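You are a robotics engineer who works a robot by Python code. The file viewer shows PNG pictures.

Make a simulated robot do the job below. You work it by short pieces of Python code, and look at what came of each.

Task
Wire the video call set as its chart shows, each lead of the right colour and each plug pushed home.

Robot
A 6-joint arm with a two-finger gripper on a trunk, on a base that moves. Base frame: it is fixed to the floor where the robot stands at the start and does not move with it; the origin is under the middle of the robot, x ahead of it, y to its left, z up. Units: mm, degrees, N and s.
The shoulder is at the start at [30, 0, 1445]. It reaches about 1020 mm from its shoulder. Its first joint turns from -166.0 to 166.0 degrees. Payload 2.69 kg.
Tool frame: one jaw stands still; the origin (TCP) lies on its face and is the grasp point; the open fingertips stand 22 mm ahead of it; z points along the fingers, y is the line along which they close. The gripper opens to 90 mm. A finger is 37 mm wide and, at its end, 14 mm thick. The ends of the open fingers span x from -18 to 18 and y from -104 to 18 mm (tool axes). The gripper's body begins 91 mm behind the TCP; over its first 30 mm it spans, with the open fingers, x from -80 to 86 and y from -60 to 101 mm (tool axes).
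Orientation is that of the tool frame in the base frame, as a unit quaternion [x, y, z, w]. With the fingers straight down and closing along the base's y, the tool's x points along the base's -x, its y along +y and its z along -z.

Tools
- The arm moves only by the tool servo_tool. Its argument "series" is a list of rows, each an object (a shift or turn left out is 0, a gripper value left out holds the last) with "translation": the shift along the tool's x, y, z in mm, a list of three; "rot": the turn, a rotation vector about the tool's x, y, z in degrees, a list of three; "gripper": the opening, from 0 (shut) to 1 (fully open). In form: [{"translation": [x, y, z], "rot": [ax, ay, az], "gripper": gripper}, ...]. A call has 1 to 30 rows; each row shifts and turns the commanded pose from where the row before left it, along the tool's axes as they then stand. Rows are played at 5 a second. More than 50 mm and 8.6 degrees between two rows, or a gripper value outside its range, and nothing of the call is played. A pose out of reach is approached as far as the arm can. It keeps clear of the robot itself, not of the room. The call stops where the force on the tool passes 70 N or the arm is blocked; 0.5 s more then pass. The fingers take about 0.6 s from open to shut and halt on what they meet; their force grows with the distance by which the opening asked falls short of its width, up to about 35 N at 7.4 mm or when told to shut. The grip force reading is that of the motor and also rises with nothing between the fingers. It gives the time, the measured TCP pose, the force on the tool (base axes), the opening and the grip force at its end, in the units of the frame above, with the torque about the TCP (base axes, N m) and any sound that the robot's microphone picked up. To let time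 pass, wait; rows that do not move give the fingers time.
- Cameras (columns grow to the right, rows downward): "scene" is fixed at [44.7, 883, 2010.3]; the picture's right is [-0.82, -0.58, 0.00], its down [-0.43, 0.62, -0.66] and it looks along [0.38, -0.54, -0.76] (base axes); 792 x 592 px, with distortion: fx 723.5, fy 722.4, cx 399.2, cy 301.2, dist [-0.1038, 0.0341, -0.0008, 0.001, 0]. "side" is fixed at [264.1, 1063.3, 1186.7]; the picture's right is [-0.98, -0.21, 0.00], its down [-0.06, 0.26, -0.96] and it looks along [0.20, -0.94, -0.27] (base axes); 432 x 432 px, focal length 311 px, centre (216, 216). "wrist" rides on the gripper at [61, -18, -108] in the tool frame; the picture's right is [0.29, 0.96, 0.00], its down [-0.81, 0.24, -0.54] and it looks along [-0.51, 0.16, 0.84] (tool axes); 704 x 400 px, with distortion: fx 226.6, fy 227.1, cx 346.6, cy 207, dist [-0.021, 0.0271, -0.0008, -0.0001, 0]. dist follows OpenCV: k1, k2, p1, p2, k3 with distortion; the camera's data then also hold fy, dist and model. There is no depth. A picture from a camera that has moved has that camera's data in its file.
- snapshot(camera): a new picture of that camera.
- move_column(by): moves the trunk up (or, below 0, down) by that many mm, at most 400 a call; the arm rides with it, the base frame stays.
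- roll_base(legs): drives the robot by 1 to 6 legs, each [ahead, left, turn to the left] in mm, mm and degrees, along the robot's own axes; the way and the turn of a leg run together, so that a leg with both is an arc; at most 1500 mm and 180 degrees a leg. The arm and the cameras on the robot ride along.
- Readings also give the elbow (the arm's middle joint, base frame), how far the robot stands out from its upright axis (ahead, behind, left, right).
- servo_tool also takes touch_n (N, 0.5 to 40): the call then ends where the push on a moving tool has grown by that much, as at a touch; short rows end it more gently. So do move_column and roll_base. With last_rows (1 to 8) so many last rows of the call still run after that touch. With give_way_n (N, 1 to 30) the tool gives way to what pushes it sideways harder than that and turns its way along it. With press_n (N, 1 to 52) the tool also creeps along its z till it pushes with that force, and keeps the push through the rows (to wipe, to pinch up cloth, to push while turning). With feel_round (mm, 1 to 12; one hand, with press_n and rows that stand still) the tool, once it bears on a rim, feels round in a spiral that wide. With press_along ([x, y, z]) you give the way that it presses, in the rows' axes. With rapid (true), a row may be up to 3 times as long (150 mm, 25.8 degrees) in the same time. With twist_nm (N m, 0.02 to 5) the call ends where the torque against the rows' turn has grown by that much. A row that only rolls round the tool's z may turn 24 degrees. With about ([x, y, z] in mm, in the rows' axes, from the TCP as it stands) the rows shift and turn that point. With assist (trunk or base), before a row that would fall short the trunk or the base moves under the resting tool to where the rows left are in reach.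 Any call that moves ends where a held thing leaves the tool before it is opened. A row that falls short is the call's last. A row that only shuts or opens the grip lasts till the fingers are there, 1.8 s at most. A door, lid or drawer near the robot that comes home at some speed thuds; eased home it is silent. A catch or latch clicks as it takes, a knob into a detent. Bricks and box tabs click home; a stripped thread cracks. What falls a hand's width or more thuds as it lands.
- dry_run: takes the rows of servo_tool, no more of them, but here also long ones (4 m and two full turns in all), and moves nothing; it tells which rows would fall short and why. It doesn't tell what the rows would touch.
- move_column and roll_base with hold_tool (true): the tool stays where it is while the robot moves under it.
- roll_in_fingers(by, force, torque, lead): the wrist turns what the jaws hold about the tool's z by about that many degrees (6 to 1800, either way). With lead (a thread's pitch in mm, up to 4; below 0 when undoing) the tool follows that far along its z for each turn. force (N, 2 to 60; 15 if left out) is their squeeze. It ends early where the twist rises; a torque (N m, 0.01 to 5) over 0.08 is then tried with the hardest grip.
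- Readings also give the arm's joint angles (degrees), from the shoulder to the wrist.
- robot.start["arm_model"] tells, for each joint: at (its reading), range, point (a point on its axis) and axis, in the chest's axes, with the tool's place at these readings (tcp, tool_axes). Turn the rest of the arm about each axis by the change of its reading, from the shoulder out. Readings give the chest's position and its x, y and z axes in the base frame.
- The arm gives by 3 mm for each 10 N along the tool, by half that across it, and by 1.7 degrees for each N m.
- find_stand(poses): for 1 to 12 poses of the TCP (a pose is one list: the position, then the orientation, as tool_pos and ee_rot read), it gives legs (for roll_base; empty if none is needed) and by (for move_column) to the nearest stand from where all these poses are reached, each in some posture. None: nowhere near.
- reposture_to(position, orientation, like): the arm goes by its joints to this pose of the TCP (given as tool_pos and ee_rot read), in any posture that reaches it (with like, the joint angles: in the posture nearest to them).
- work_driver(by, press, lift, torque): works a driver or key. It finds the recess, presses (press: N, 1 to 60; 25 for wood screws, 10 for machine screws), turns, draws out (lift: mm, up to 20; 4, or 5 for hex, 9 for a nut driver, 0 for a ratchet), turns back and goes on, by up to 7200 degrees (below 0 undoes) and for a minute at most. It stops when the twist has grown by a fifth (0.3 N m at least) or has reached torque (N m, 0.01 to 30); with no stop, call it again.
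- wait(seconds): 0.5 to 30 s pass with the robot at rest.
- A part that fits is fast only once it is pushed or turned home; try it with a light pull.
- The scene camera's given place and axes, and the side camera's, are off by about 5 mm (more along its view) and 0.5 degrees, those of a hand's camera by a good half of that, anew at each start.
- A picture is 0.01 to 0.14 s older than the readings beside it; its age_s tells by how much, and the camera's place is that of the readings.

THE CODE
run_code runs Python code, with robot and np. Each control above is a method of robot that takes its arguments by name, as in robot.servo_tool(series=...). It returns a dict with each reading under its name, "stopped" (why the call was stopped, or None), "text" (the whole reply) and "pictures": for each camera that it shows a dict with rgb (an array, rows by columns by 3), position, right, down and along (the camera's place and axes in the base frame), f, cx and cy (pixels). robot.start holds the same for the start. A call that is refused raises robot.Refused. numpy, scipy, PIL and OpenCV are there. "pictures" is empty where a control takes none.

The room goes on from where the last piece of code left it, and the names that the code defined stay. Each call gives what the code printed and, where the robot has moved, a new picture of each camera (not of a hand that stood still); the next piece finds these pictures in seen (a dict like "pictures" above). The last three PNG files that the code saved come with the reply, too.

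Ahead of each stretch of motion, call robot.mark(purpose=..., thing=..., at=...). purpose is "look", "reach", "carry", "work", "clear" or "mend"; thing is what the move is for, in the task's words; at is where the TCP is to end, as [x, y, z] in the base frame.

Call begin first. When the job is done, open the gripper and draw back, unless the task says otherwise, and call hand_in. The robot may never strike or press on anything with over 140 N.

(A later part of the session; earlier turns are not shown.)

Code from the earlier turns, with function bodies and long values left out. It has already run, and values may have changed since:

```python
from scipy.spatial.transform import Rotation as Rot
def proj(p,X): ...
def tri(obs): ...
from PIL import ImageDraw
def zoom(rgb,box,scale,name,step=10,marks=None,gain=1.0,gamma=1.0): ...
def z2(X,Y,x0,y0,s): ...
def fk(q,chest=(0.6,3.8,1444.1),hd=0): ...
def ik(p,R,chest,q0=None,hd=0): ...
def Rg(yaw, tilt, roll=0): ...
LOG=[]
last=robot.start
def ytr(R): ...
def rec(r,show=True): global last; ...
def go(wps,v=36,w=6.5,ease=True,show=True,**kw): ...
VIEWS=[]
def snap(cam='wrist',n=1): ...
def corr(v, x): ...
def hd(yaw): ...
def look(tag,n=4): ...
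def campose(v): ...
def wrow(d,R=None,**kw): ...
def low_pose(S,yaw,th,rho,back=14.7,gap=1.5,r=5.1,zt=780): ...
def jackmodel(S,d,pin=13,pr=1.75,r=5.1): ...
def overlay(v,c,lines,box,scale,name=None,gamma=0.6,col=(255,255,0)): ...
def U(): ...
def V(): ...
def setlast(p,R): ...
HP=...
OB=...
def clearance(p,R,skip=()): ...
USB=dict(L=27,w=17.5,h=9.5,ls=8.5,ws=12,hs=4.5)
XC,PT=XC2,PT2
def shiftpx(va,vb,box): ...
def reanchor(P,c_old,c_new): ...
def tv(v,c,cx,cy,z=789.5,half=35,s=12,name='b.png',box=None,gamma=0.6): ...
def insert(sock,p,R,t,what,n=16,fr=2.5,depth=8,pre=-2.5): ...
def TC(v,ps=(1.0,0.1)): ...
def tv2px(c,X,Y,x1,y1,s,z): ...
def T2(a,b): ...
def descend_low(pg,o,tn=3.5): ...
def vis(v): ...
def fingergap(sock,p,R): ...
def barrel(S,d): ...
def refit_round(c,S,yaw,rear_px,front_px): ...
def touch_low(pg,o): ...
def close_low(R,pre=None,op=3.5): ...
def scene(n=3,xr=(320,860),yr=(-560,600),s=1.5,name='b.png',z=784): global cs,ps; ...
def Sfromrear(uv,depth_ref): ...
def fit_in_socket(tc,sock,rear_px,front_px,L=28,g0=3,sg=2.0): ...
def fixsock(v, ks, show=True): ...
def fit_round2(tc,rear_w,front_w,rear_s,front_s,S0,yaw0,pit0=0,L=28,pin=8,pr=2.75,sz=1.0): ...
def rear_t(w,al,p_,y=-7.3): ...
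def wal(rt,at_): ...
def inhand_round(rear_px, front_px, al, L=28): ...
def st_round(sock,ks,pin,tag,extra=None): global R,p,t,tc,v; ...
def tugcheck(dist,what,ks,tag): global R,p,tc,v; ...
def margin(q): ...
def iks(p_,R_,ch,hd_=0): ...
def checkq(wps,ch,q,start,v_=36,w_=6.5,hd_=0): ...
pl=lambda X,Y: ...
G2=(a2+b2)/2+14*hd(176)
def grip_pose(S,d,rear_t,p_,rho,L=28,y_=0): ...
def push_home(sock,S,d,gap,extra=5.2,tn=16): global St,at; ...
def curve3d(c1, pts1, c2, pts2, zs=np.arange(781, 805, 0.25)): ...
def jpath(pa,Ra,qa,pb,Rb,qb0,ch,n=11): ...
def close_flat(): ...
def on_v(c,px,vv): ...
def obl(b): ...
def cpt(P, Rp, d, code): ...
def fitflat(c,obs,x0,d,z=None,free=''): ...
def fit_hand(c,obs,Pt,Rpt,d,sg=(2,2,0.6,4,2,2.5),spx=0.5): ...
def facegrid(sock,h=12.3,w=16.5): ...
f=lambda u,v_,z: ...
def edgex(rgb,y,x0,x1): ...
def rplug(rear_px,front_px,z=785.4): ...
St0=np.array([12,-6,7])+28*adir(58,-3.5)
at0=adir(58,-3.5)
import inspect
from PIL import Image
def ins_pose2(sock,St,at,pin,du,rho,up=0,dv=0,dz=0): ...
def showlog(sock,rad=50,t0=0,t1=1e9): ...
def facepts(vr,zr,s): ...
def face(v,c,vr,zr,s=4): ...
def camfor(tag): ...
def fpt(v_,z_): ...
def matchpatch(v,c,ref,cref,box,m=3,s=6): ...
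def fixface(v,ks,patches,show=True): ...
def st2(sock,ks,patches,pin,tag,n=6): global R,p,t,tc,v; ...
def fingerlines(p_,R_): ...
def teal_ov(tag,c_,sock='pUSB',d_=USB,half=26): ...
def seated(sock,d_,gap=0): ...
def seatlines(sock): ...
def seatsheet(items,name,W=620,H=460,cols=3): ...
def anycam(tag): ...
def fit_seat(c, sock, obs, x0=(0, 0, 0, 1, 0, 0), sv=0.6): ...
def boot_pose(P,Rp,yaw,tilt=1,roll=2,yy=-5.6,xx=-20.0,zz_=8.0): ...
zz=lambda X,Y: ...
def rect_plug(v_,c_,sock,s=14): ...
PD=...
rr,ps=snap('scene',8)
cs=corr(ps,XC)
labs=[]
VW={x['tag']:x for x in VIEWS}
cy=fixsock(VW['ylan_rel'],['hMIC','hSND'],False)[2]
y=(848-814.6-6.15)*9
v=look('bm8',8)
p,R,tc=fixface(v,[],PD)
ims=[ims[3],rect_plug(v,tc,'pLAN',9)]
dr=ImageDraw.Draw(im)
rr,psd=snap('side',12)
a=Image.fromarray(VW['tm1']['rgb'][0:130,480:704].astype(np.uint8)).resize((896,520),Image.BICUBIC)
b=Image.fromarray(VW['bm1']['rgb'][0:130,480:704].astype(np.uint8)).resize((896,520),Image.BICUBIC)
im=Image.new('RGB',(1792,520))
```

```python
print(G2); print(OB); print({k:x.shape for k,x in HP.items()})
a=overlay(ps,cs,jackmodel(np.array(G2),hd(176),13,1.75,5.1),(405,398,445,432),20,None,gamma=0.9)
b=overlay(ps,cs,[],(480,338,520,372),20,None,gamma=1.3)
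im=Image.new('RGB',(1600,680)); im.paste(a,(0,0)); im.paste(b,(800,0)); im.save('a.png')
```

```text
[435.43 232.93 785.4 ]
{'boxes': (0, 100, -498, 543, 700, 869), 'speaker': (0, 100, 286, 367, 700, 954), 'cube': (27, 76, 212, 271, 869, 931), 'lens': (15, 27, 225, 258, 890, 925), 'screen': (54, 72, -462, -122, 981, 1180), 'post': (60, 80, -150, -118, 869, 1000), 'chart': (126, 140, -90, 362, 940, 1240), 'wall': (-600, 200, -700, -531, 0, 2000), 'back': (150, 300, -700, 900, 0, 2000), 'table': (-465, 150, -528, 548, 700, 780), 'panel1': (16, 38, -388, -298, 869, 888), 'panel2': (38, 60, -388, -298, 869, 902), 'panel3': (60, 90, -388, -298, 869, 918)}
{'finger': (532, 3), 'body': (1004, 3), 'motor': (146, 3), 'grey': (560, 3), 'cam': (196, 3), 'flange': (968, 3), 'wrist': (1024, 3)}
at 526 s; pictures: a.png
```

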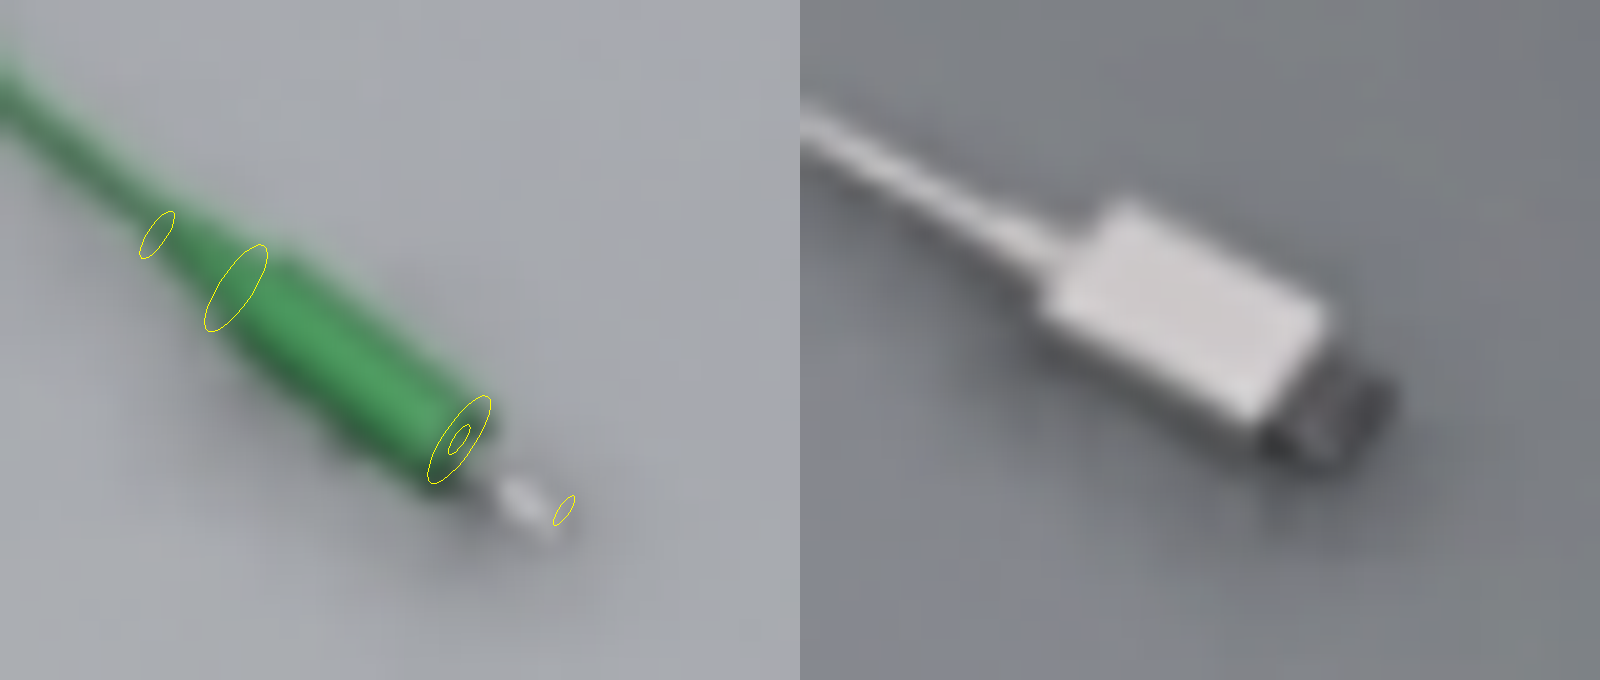

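```python
G2,g2y=rplug(z2(262,305,405,398,20),z2(463,455,405,398,20))
zz=lambda X,Y: np.array(z2(X-800,Y,480,338,20))
WB,wby=fitflat(cs,[(('b',0,1,1),zz(1125,196)),(('b',0,-1,1),zz(1036,310)),(('b',1,-1,1),zz(1255,428)),(('b',1,1,1),zz(1338,310))],[415,10,178],USB)
ch=np.array(last['chest position'])
for yw in (g2y,g2y-4):
    pg,Rl=low_pose(G2,yw,58.5,12,back=14.7,gap=2.8,zt=780.3); print('green',round(yw),pg.round(),[q_.round() for q_ in iks(pg,Rl,ch)])
pp_,oo=ins_pose2('hSND',St0,at0,13,-9,10); print('hSND',pp_.round(),oo,[q_.round() for q_ in iks(pp_,Rg(*oo),ch)])
pp_,oo=ins_pose2('cam',St0,at0,8,-9,12); print('cam',pp_.round(),oo,[q_.round() for q_ in iks(pp_,Rg(*oo),ch)],clearance(pp_+15*U(),Rg(*oo)))
for th in (45,52,58):
    pg,Rl=low_pose(WB+27*hd(wby),wby,th,12,back=17,gap=2.8,r=7,zt=780.3); print('white',th,pg.round(),[q_.round() for q_ in iks(pg,Rl,ch)])
```

```text
[460.2 231.1 785.4] [434.1 234.2 785.4] 173.2 26.2
fit [413.97  13.04 179.32] [-0.3  0.3  0.1 -0.4  0.2 -0.3  0.   0.4]
green 173 [457. 228. 807.] [array([ -32.,   70.,    0.,   77., -153.,  -88.,   30.]), array([ -32.,   70.,    0.,   77.,   27.,   88., -150.])]
green 169 [457. 226. 807.] [array([ -31.,   69.,    0.,   80., -151.,  -86.,   31.]), array([ -31.,   69.,    0.,   80.,   29.,   86., -149.])]
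hSND [748. 136. 829.] [ 6.01 58.62  9.98] [array([-25.,  56.,   0., 114.,  15., -49.,   9.])]
cam [749. 241. 829.] [ 6.03 58.74 11.98] [array([-35.,  59.,   0., 104.,  28., -44.,   5.])] [(np.float64(31.0), 'cam', 'table'), (np.float64(35.9), 'finger', 'table'), (np.float64(41.6), 'finger', 'boxes')]
white 45 [406.   8. 808.] [array([ -18.,   53.,    0.,  114.,    6.,   59., -162.])]
white 52 [410.   7. 808.] [array([ -16.,   57.,    0.,  109.,    7.,   67., -163.])]
white 58 [413.   7. 807.] [array([ -15.,   61.,    0.,  105.,    8.,   73., -164.])]
at 526 s; pictures: none, as the robot has not moved
```

```python
for th in (52,58):
  for rho in (8,12):
    for yw in (164,167,170):
        pg,Rl=low_pose(WB+27*hd(yw),yw,th,rho,back=17,gap=2.8,r=7,zt=780.3); q_,e=ik(pg,Rl,ch,[-12,58,0,108,-160,-70,20],0); print(th,rho,yw,q_.round(),round(e,1))
o=(g2y+0.5,58.5,12); pg,Rl=low_pose(G2,*o,back=14.7,gap=2.8,zt=780.3)
qa=np.array(last['joint angles'])
for pa,oa,pb,ob in [([700,-345,905],(5,5,2),pg+[10,-10,90],(165,56,12)),([680,-330,905],(15,10,2),pg+[20,-25,95],(155,54,12))]:
    qb=jpath(np.array(pa,float),Rg(*oa),qa,np.array(pb,float),Rg(*ob),[-30,62,0,85,-148,-88,30],ch)
```

```text
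52 8 164 [ -10.   56.    0.  112. -163.  -64.   14.] 0.0
52 8 167 [ -10.   56.    0.  112. -164.  -64.   14.] 3.1
52 8 170 [ -11.   56.    0.  112. -164.  -64.   12.] 10.6
52 12 164 [ -11.   56.    0.  111. -164.  -65.   19.] 2.5
52 12 167 [ -11.   56.    0.  111. -164.  -65.   17.] 10.1
52 12 170 [ -12.   56.    0.  111. -164.  -64.   16.] 17.6
58 8 164 [  -8.   59.    0.  108. -163.  -70.   14.] 0.0
58 8 167 [  -9.   60.    0.  108. -164.  -71.   13.] 1.0
58 8 170 [ -10.   60.    0.  107. -164.  -71.   12.] 8.9
58 12 164 [  -9.   60.    0.  107. -164.  -71.   18.] 0.0
58 12 167 [ -10.   60.    0.  107. -164.  -71.   17.] 6.8
58 12 170 [ -11.   60.    0.  107. -164.  -71.   16.] 14.7
[ 24.  45.   0.  90.   6.  42. -34.] [ -29.   57.    0.   87. -151.  -88.   35.] 0.0 0.0
0.0 [ 700. -345.  905.] [5. 5. 2.] (np.float64(106.0), 'grey', 'screen')
0.1 [ 757. -342.  902.] [ 14.  10. -13.] (np.float64(76.3), 'grey', 'screen')
0.2 [ 824. -303.  912.] [ 25.  17. -24.] (np.float64(24.5), 'finger', 'screen')
0.3 [ 883. -224.  926.] [ 37.  25. -33.] (np.float64(-8.9), 'finger', 'screen')
0.4 [ 914. -112.  936.] [ 52.  32. -37.] (np.float64(-9.9), 'finger', 'post')
0.5 [902.  15. 937.] [ 69.  38. -38.] (np.float64(1.9), 'finger', 'chart')
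0.6 [845. 132. 929.] [ 88.  42. -35.] (np.float64(36.1), 'finger', 'chart')
0.7 [752. 218. 914.] [107.  45. -28.] (np.float64(25.2), 'finger', 'cube')
0.8 [643. 260. 899.] [127.  48. -18.] (np.float64(70.5), 'cam', 'boxes')
0.9 [542. 255. 891.] [146.  51.  -4.] (np.float64(110.2), 'wrist', 'lens')
1.0 [467. 218. 897.] [165.  56.  12.] (np.float64(97.9), 'wrist', 'speaker')
[ 25.  41.   0.  98.  14.  35. -51.] [ -25.   54.    0.   92. -147.  -83.   37.] 0.0 0.0
0.0 [ 680. -330.  905.] [15. 10.  2.] (np.float64(122.5), 'wrist', 'wall')
0.1 [ 728. -331.  902.] [ 23.  12. -12.] (np.float64(96.5), 'finger', 'panel1')
0.2 [ 788. -300.  911.] [ 32.  16. -24.] (np.float64(54.3), 'finger', 'screen')
0.3 [ 844. -233.  925.] [ 42.  23. -33.] (np.float64(-2.9), 'finger', 'screen')
0.4 [ 878. -134.  936.] [ 54.  30. -38.] (np.float64(-8.8), 'finger', 'screen')
0.5 [875. -18. 940.] [ 68.  37. -38.] (np.float64(28.9), 'body', 'screen')
0.6 [830.  94. 936.] [ 84.  42. -35.] (np.float64(55.2), 'finger', 'chart')
0.7 [750. 181. 924.] [102.  46. -29.] (np.float64(63.7), 'finger', 'cube')
0.8 [651. 229. 910.] [120.  49. -18.] (np.float64(83.0), 'cam', 'boxes')
0.9 [554. 233. 901.] [137.  51.  -4.] (np.float64(120.8), 'cam', 'boxes')
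1.0 [477. 203. 902.] [155.  54.  12.] (np.float64(111.3), 'finger', 'table')
at 526 s; pictures: none, as the robot has not moved
```

```python
def jclear(pa,oa,pb,ob,qa0,qb0,n=9):
    qa,e=ik(np.array(pa,float),Rg(*oa),ch,qa0); qb,e2=ik(np.array(pb,float),Rg(*ob),ch,qb0); P_=[]; cl=[]
    for s in np.linspace(0,1,n):
        a,b,_=fk(qa+(qb-qa)*s,ch); P_.append(a); cl.append(clearance(a,b)[0])
    P_=np.array(P_); return min(cl),np.linalg.norm(np.diff(P_,axis=0),axis=1).sum(),P_[:,0].max(),P_[:,2].min(),qa.round(),qb.round(),e+e2
for pa,oa in [([640,-310,895],(5,8,2)),([590,-270,895],(10,12,2)),([560,-230,895],(20,15,2))]:
    for pb,ob in [([470,200,890],(160,56,12)),([490,150,890],(125,54,12)),([520,80,890],(90,52,12))]:
        x=jclear(pa,oa,pb,ob,qa,[-22,52,0,100,-120,-70,35]); print(pa,pb,x[0],round(x[1]),round(np.linalg.norm(np.array(pa)-pb)),round(x[2]),round(x[3]),x[4],x[5],round(x[6],1))
```

```text
[640, -310, 895] [470, 200, 890] (np.float64(-4.5), 'finger', 'screen') 932 538 847 890 [ 24.  38.   0. 107.  11.  30. -39.] [ -26.   56.    0.   90. -149.  -85.   34.] 0.0
[640, -310, 895] [490, 150, 890] (np.float64(41.5), 'finger', 'screen') 739 484 795 887 [ 24.  38.   0. 107.  11.  30. -39.] [ -13.   48.    0.  109. -131.  -68.   36.] 0.0
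[640, -310, 895] [520, 80, 890] (np.float64(80.4), 'finger', 'boxes') 540 408 728 876 [ 24.  38.   0. 107.  11.  30. -39.] [   1.   42.    0.  125. -109.  -56.   30.] 0.0
[590, -270, 895] [470, 200, 890] (np.float64(31.0), 'finger', 'screen') 892 485 812 890 [ 24.  32.   0. 121.  25.  20. -56.] [ -26.   56.    0.   90. -149.  -85.   34.] 0.0
[590, -270, 895] [490, 150, 890] (np.float64(71.0), 'finger', 'screen') 700 432 762 890 [ 24.  32.   0. 121.  25.  20. -56.] [ -13.   48.    0.  109. -131.  -68.   36.] 0.0
[590, -270, 895] [520, 80, 890] (np.float64(100.5), 'finger', 'table') 505 357 695 883 [ 24.  32.   0. 121.  25.  20. -56.] [   1.   42.    0.  125. -109.  -56.   30.] 0.0
[560, -230, 895] [470, 200, 890] (np.float64(54.4), 'finger', 'screen') 883 439 800 890 [ 22.  28.   0. 129.  43.  17. -82.] [ -26.   56.    0.   90. -149.  -85.   34.] 0.0
[560, -230, 895] [490, 150, 890] (np.float64(88.0), 'finger', 'boxes') 686 386 745 887 [ 22.  28.   0. 129.  43.  17. -82.] [ -13.   48.    0.  109. -131.  -68.   36.] 0.0
[560, -230, 895] [520, 80, 890] (np.float64(100.5), 'finger', 'table') 493 313 681 881 [ 22.  28.   0. 129.  43.  17. -82.] [   1.   42.    0.  125. -109.  -56.   30.] 0.0
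at 526 s; pictures: none, as the robot has not moved
```

```python
robot.mark(purpose='reach',thing='green lead, second plug',at=pg.tolist())
setlast(p,R)
r=go([(p+[-1,0,32],(2,1,2)),([720,-345,885],(3,4,2)),([630,-300,895],(5,8,2))],v=36,w=6)
v=look('back1',10); c=corr(v,XC)
p,R,tc=fixface(v,[],[('pUSB1',(-357,-400,851,866)),('pLAN3',(-238,-262,830,844)),('pLAN3',(-243,-303,852,866)),('w_pL2',(-140,-182,853,866)),('VOICE1',(-490,-524,830,844))])
seatsheet([(v,tc,k) for k in ('pUSB','pLAN','DATA','VOICE','pR','sDC')],'a.png')
zoom(v['rgb'],(0,0,704,400),2.4,'b.png')
```

```text
t 527.9 pos [628.7, -300.9, 894.2] ytr [4.52 7.89 2.22] F [0.0, 0.2, -0.8] T [0.02, -0.01, -0.01] w 16.0 ff 0.1 stop None
   q [24.2, 36.2, 0.0, 109.5, 11.9, 28.7, -38.8]
   > joints allow a turn about the tool's z of: [210.0, -130.0]
   rows 8 err [-1.3 -0.9 -0.8] [-0.48 -0.11  0.22]
[(np.float64(-0.01), np.float64(-0.02), 0.87), (np.float64(0.38), np.float64(3.0), -0.05), (np.float64(0.55), np.float64(0.29), 0.18), (np.float64(3.0), np.float64(3.0), 0.11), (np.float64(-3.0), np.float64(-0.32), 0.17)] [ 627.1 -300.4  895.9] [4.44 7.93 2.17]
at 528 s; pictures: scene, wrist, side, a.png, b.png
```

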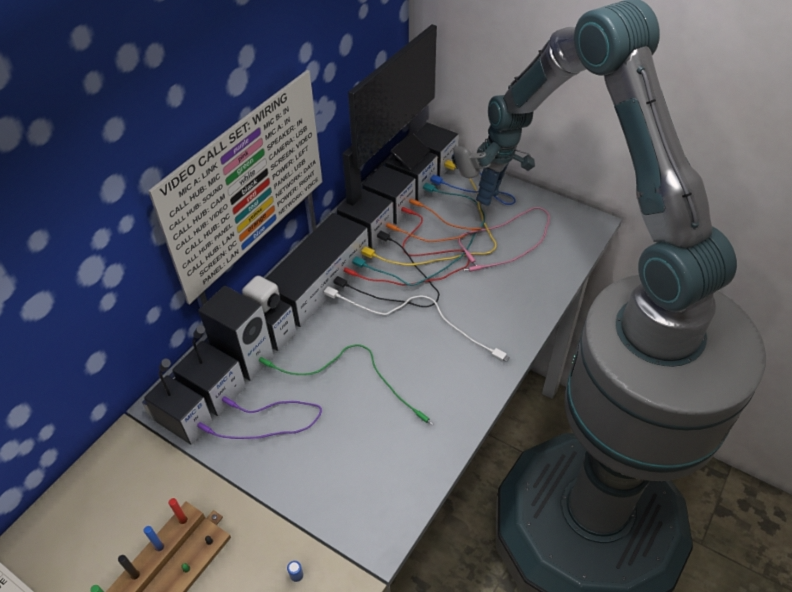

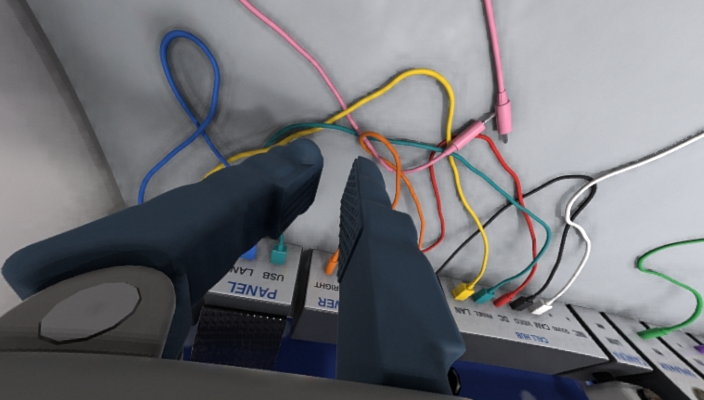

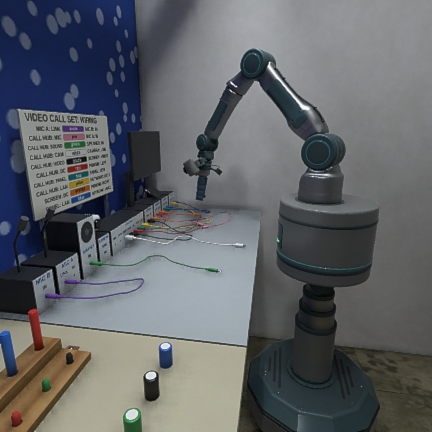

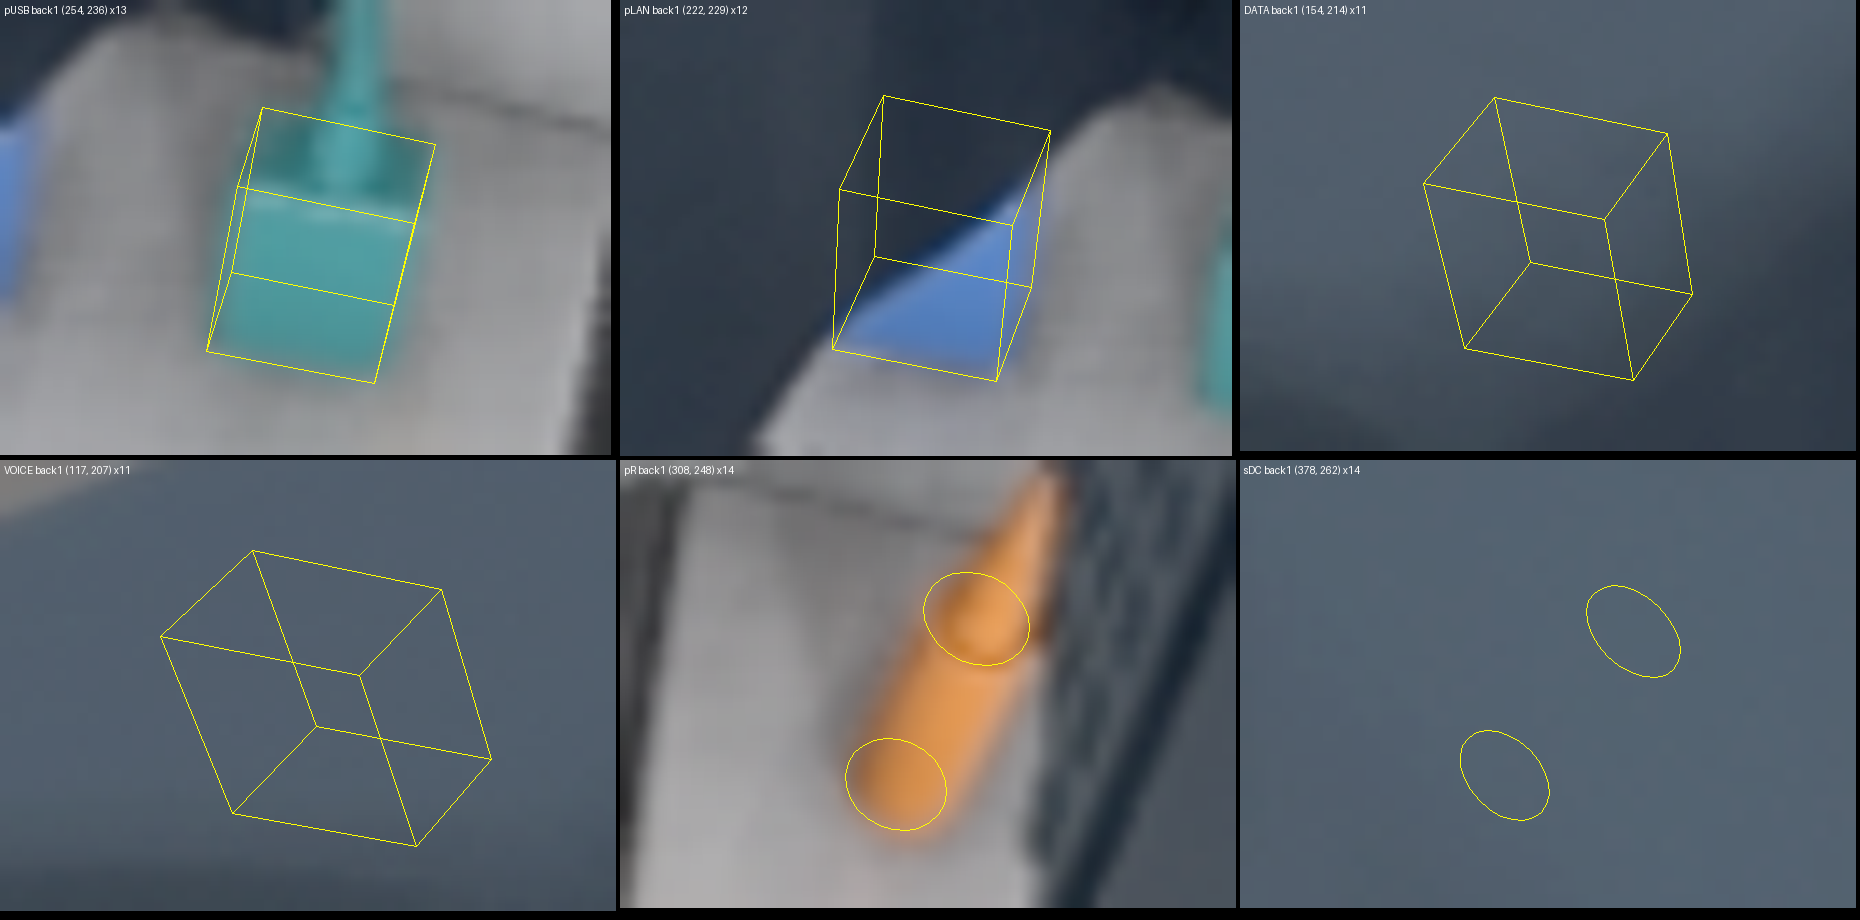

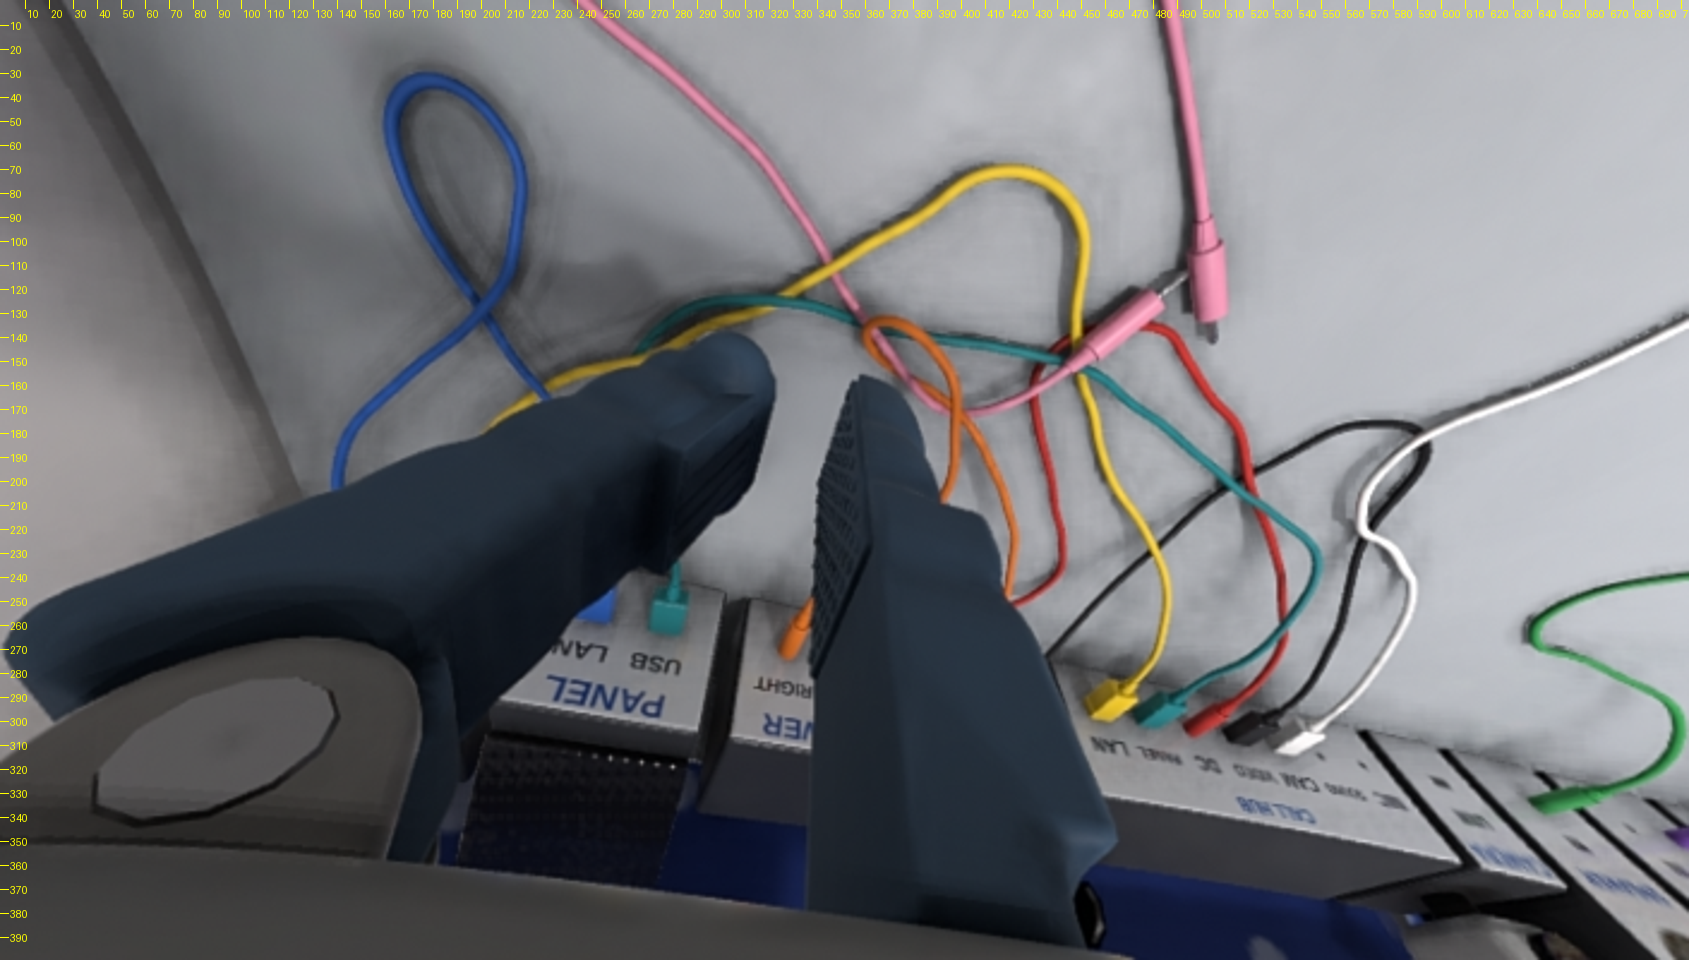

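```python
zoom(v['rgb'],(310,90,450,200),12,'a.png')
zoom(v['rgb'],(425,75,525,165),12,'b.png'); tcb=tc; vb=v
```

```text
at 528 s; pictures: a.png, b.png
```

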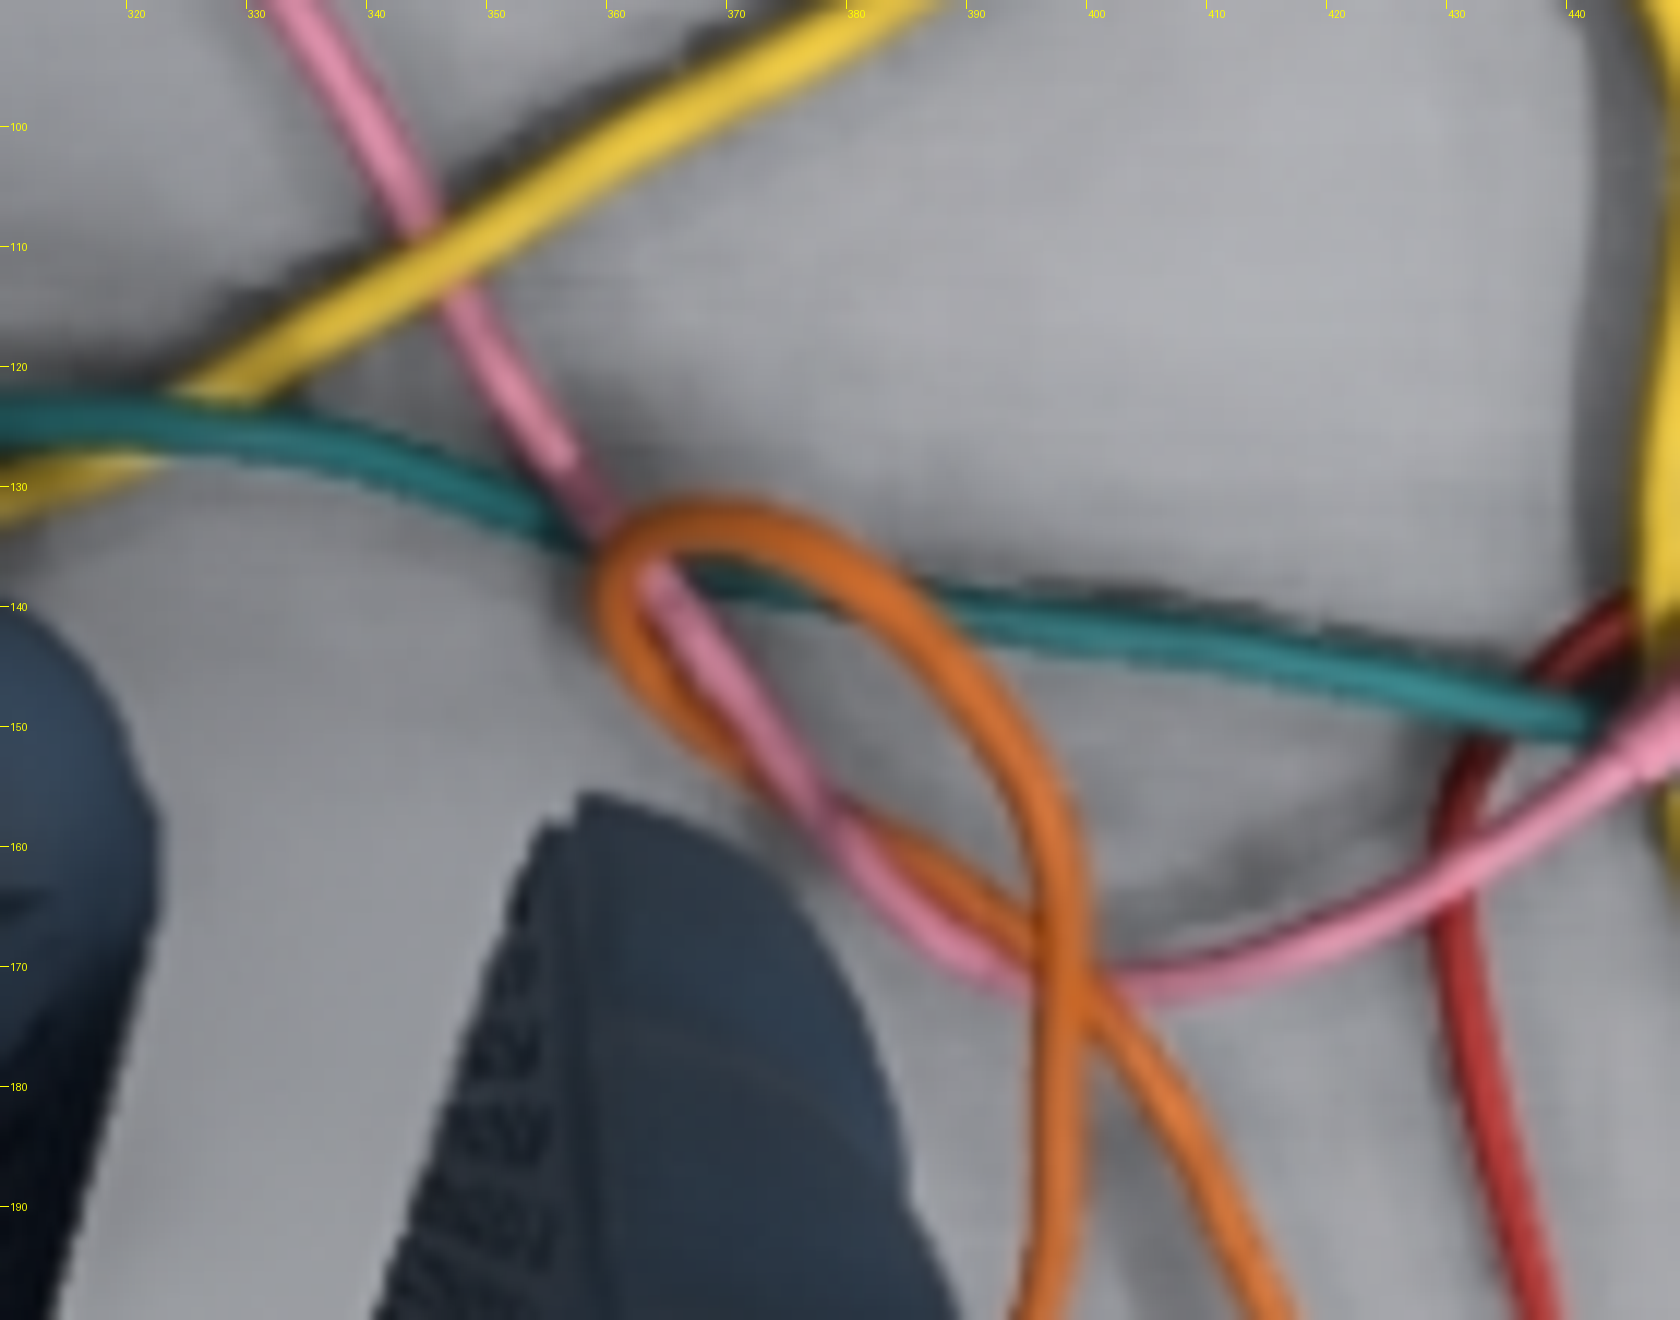

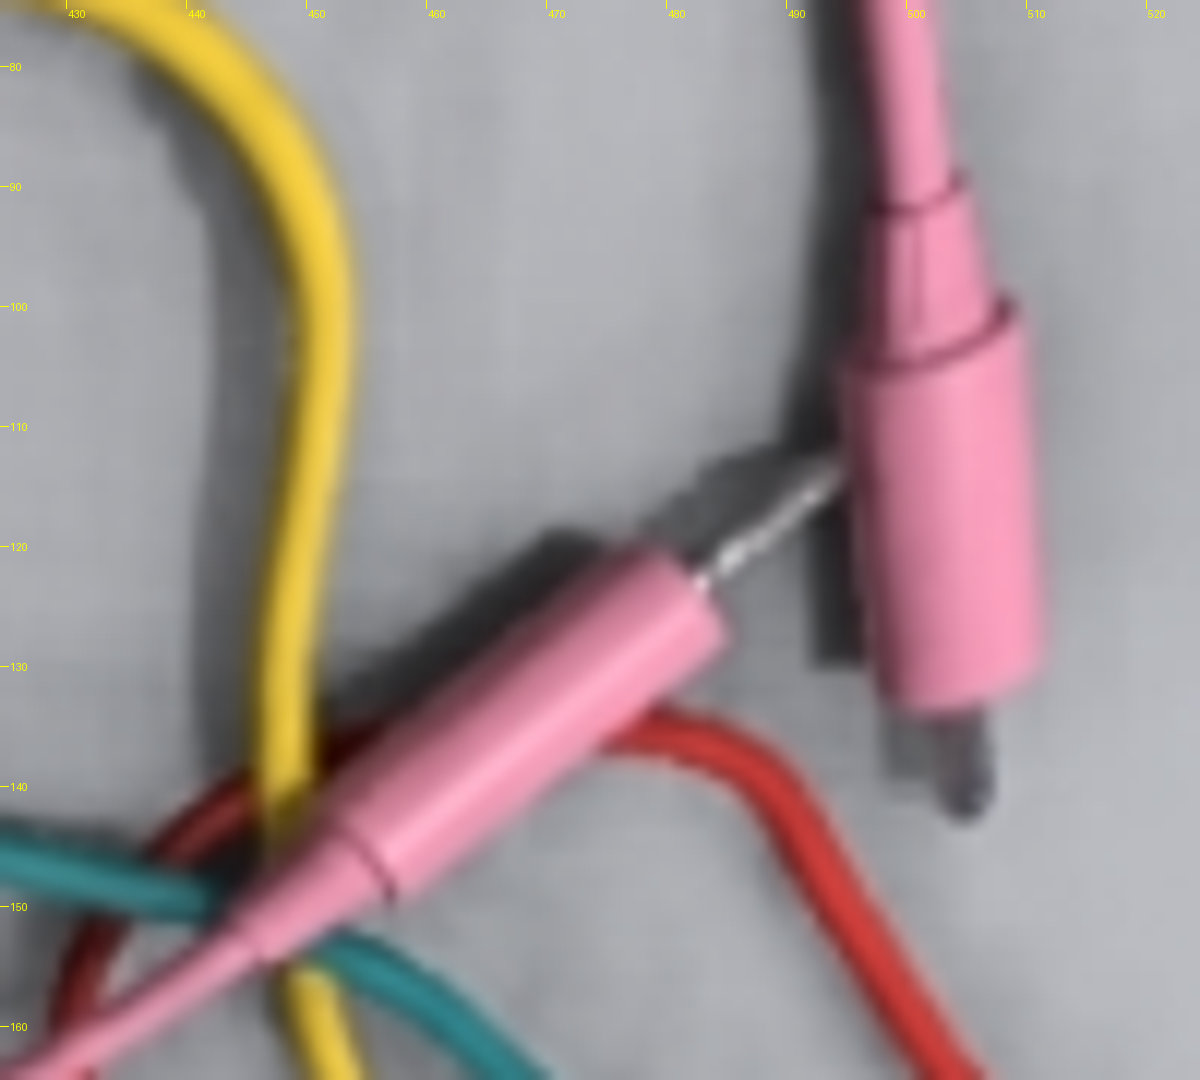

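```python
pb=np.array([520,80,890.]); ob=(90,52,12)
qb,e=ik(pb,Rg(*ob),ch,[1,42,0,125,-109,-56,30]); print(qb.round(),e)
r=rec(robot.reposture_to(position=pb.tolist(),orientation=Rot.from_matrix(Rg(*ob)).as_quat().tolist(),like=[float(x) for x in qb]))
v=look('flip1',2); p,R=campose(v); setlast(p,R)
w=[([490,175,872],(135,56,12)),(pg+[8,-10,42],(165,58,12)),(pg+[0,0,16],o)]
_=checkq(w,ch,np.array(r['joint angles']),(p,R),42,8)
```

```text
[   1.   42.    0.  125. -109.  -56.   30.] 6.821857448657225e-12
t 532.0 pos [520.5, 79.7, 890.1] ytr [90.19 52.17 12.02] F [0.4, -1.1, -0.1] T [0.01, 0.03, 0.0] w 16.0 ff 0.0 stop None
   q [1.2, 42.1, 0.0, 124.8, -109.4, -56.4, 30.4]
0 [518.  88. 889.  94.  52.  12.] [  -1.   43.    0.  123. -111.  -57.   31.] 0.0 (np.float64(99.6), 'finger', 'table')
1 [513. 106. 887. 101.  53.  12.] [  -4.   45.    0.  120. -116.  -60.   32.] 0.0 (np.float64(97.2), 'finger', 'table')
2 [509. 122. 885. 108.  54.  12.] [  -6.   47.    0.  116. -120.  -62.   33.] 0.0 (np.float64(94.3), 'finger', 'table')
3 [504. 138. 882. 115.  54.  12.] [  -9.   48.    0.  112. -124.  -65.   34.] 0.0 (np.float64(90.9), 'finger', 'table')
4 [499. 152. 878. 123.  55.  12.] [ -12.   50.    0.  108. -129.  -68.   35.] 0.0 (np.float64(87.1), 'finger', 'table')
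5 [494. 166. 875. 130.  56.  12.] [ -15.   52.    0.  104. -132.  -71.   35.] 0.0 (np.float64(83.1), 'finger', 'table')
6 [488. 178. 871. 137.  56.  12.] [ -18.   55.    0.  100. -136.  -74.   35.] 0.0 (np.float64(78.9), 'finger', 'table')
7 [483. 190. 867. 144.  57.  12.] [ -20.   57.    0.   96. -140.  -78.   35.] 0.0 (np.float64(73.9), 'cam', 'table')
8 [477. 200. 863. 152.  57.  12.] [ -23.   59.    0.   92. -143.  -81.   35.] 0.0 (np.float64(68.1), 'cam', 'table')
9 [471. 210. 856. 159.  58.  12.] [ -26.   61.    0.   88. -147.  -84.   34.] 0.0 (np.float64(60.7), 'cam', 'table')
10 [464. 220. 847. 166.  58.  12.] [ -29.   64.    0.   83. -150.  -87.   33.] 0.0 (np.float64(50.4), 'cam', 'table')
11 [459. 226. 831. 172.  58.  12.] [ -31.   67.    0.   80. -153.  -89.   31.] 0.0 (np.float64(33.3), 'cam', 'table')
12 [457. 228. 823. 174.  58.  12.] [ -32.   68.    0.   78. -154.  -89.   31.] 0.0 (np.float64(25.2), 'cam', 'table')
at 532 s; pictures: scene, wrist, side
```

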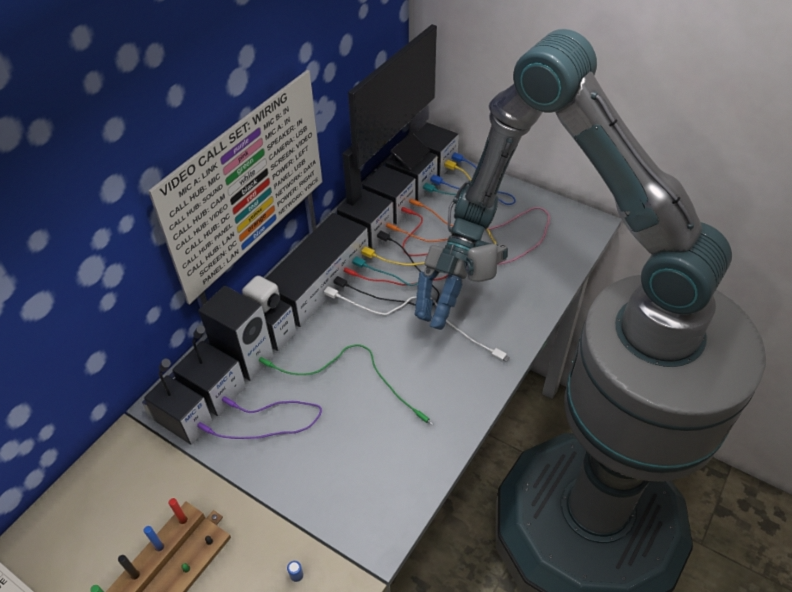

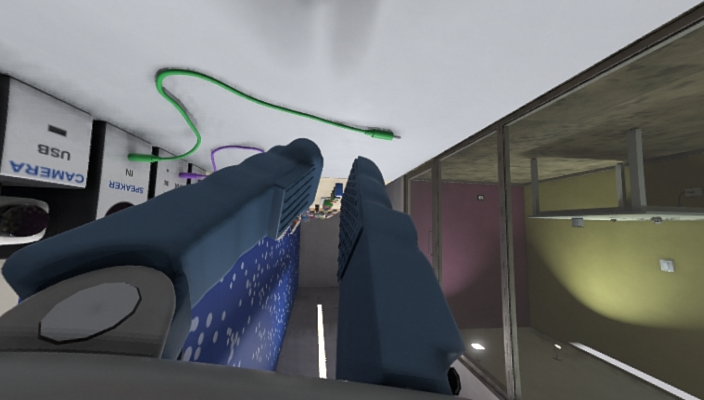

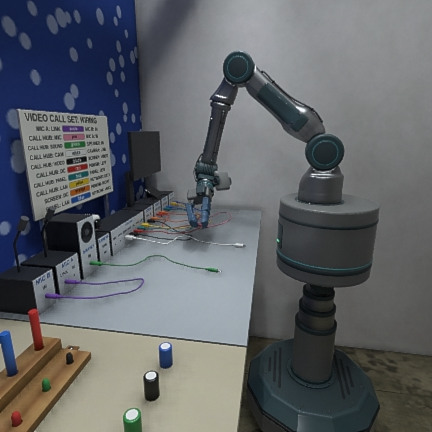

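```python
vf=look('flip2',8); cf=corr(vf,XC)
r=go(w,42,8)
v=look('g2_pre',6); c=corr(v,XC); d=hd(g2y)
uv=proj(c,G2).astype(int); box=(uv[0]-40,uv[1]-50,uv[0]+40,uv[1]+25); print(box)
overlay(v,c,jackmodel(G2,d,13,1.75,5.1),box,11,'a.png',gamma=0.7)
uv=proj(cf,G2).astype(int); box2=(uv[0]-40,uv[1]-20,uv[0]+25,uv[1]+16); print(box2)
overlay(vf,cf,jackmodel(G2,d,13,1.75,5.1),box2,16,'b.png',gamma=0.9)
```

```text
t 535.0 pos [457.6, 229.2, 824.2] ytr [173.67  58.6   12.24] F [-0.3, 0.3, 0.5] T [0.02, -0.03, 0.0] w 16.0 ff 0.2 stop None
   q [-31.9, 67.1, 0.0, 79.2, -154.1, -89.1, 30.6]
   > joints allow a turn about the tool's z of: [140.0, -200.0]
   rows 13 err [0.18 1.01 1.23] [-0.05  0.1   0.24]
(np.int64(303), np.int64(87), np.int64(383), np.int64(162))
(np.int64(352), np.int64(115), np.int64(417), np.int64(151))
at 535 s; pictures: scene, wrist, side, a.png, b.png
```

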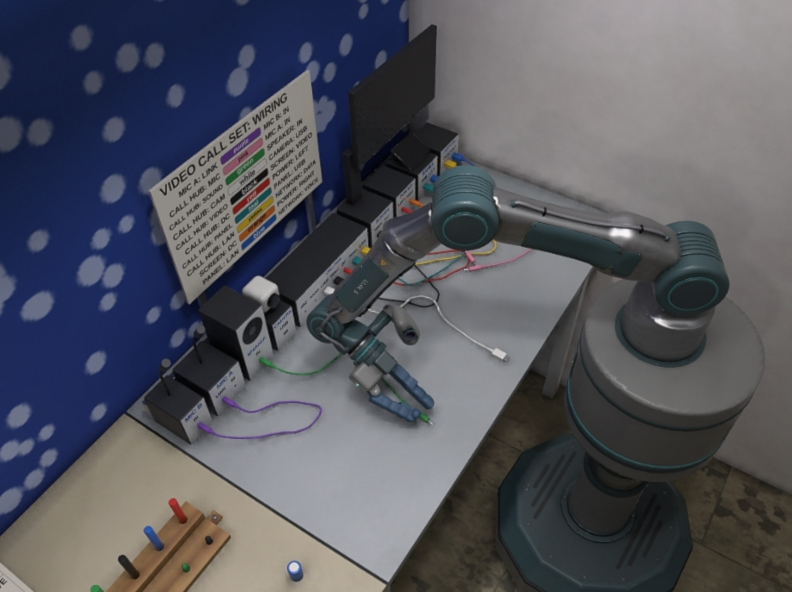

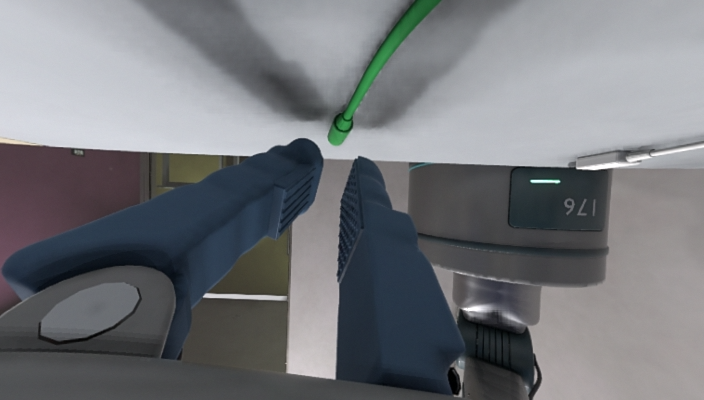

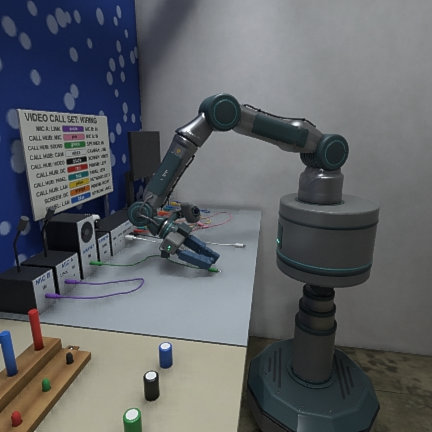

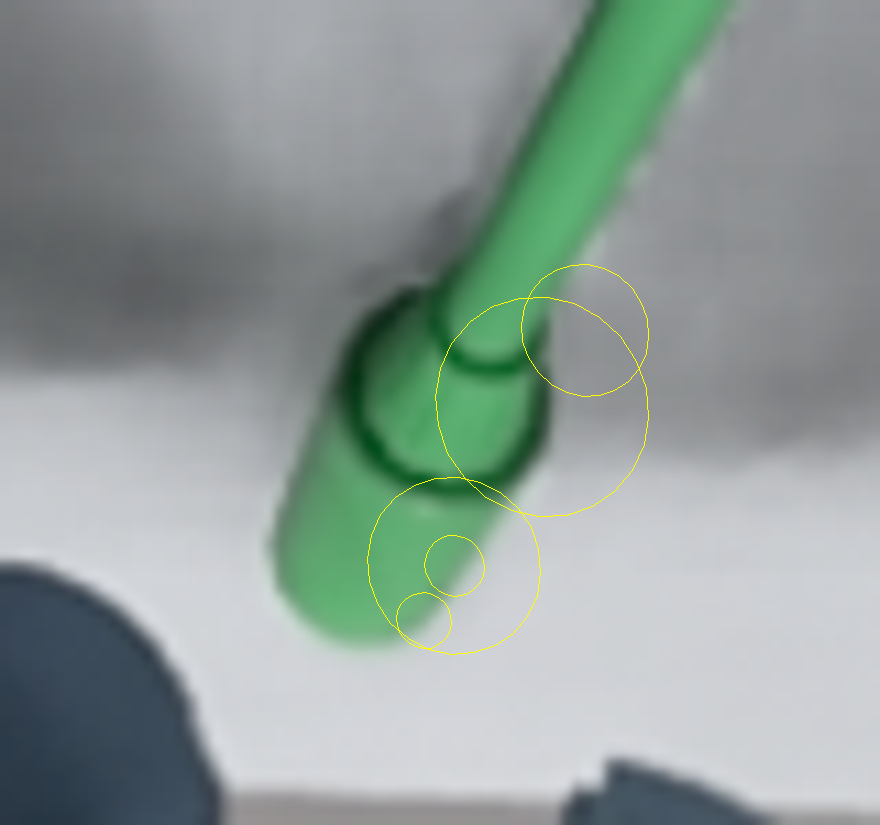

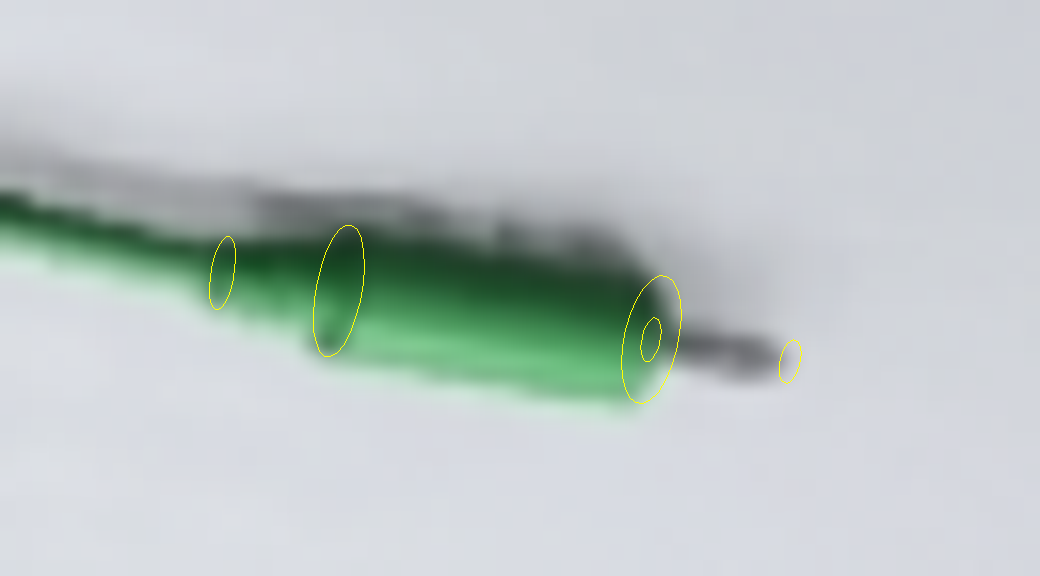

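```python
rp=z2(447,390,303,87,11); fp=z2(360,558,303,87,11)
S1,y1=refit_round(c,G2,g2y,rp,fp); pc,Rc=campose(v); print(pc,ytr(Rc))
rr,ps=snap('scene',8); ps['tag']='scene'; cs=corr(ps,XC); rr,psd=snap('side',10); psd['tag']='side'; cd=corr(psd,XC)
sh=np.r_[(G2-S1)[:2],0]; print(sh)
a=overlay(ps,cs,fingerlines(pc+sh,Rc)+jackmodel(S1+sh,hd(y1),13,1.75,5.1),(400,385,445,430),16,None,gamma=0.8)
b=overlay(psd,cd,fingerlines(pc+sh,Rc)+jackmodel(S1+sh,hd(y1),13,1.75,5.1),(196,246,226,276),24,None,gamma=0.8)
im=Image.new('RGB',(1440,720)); im.paste(a,(0,0)); im.paste(b,(720,0)); im.save('a.png')
```

```text
rear [462.49 235.43 785.03] front [434.8  239.69 785.41] yaw 171.26303604814777
[456.3  231.09 823.66] [173.78  58.49  12.21]
[-0.65 -5.49  0.  ]
at 535 s; pictures: a.png
```

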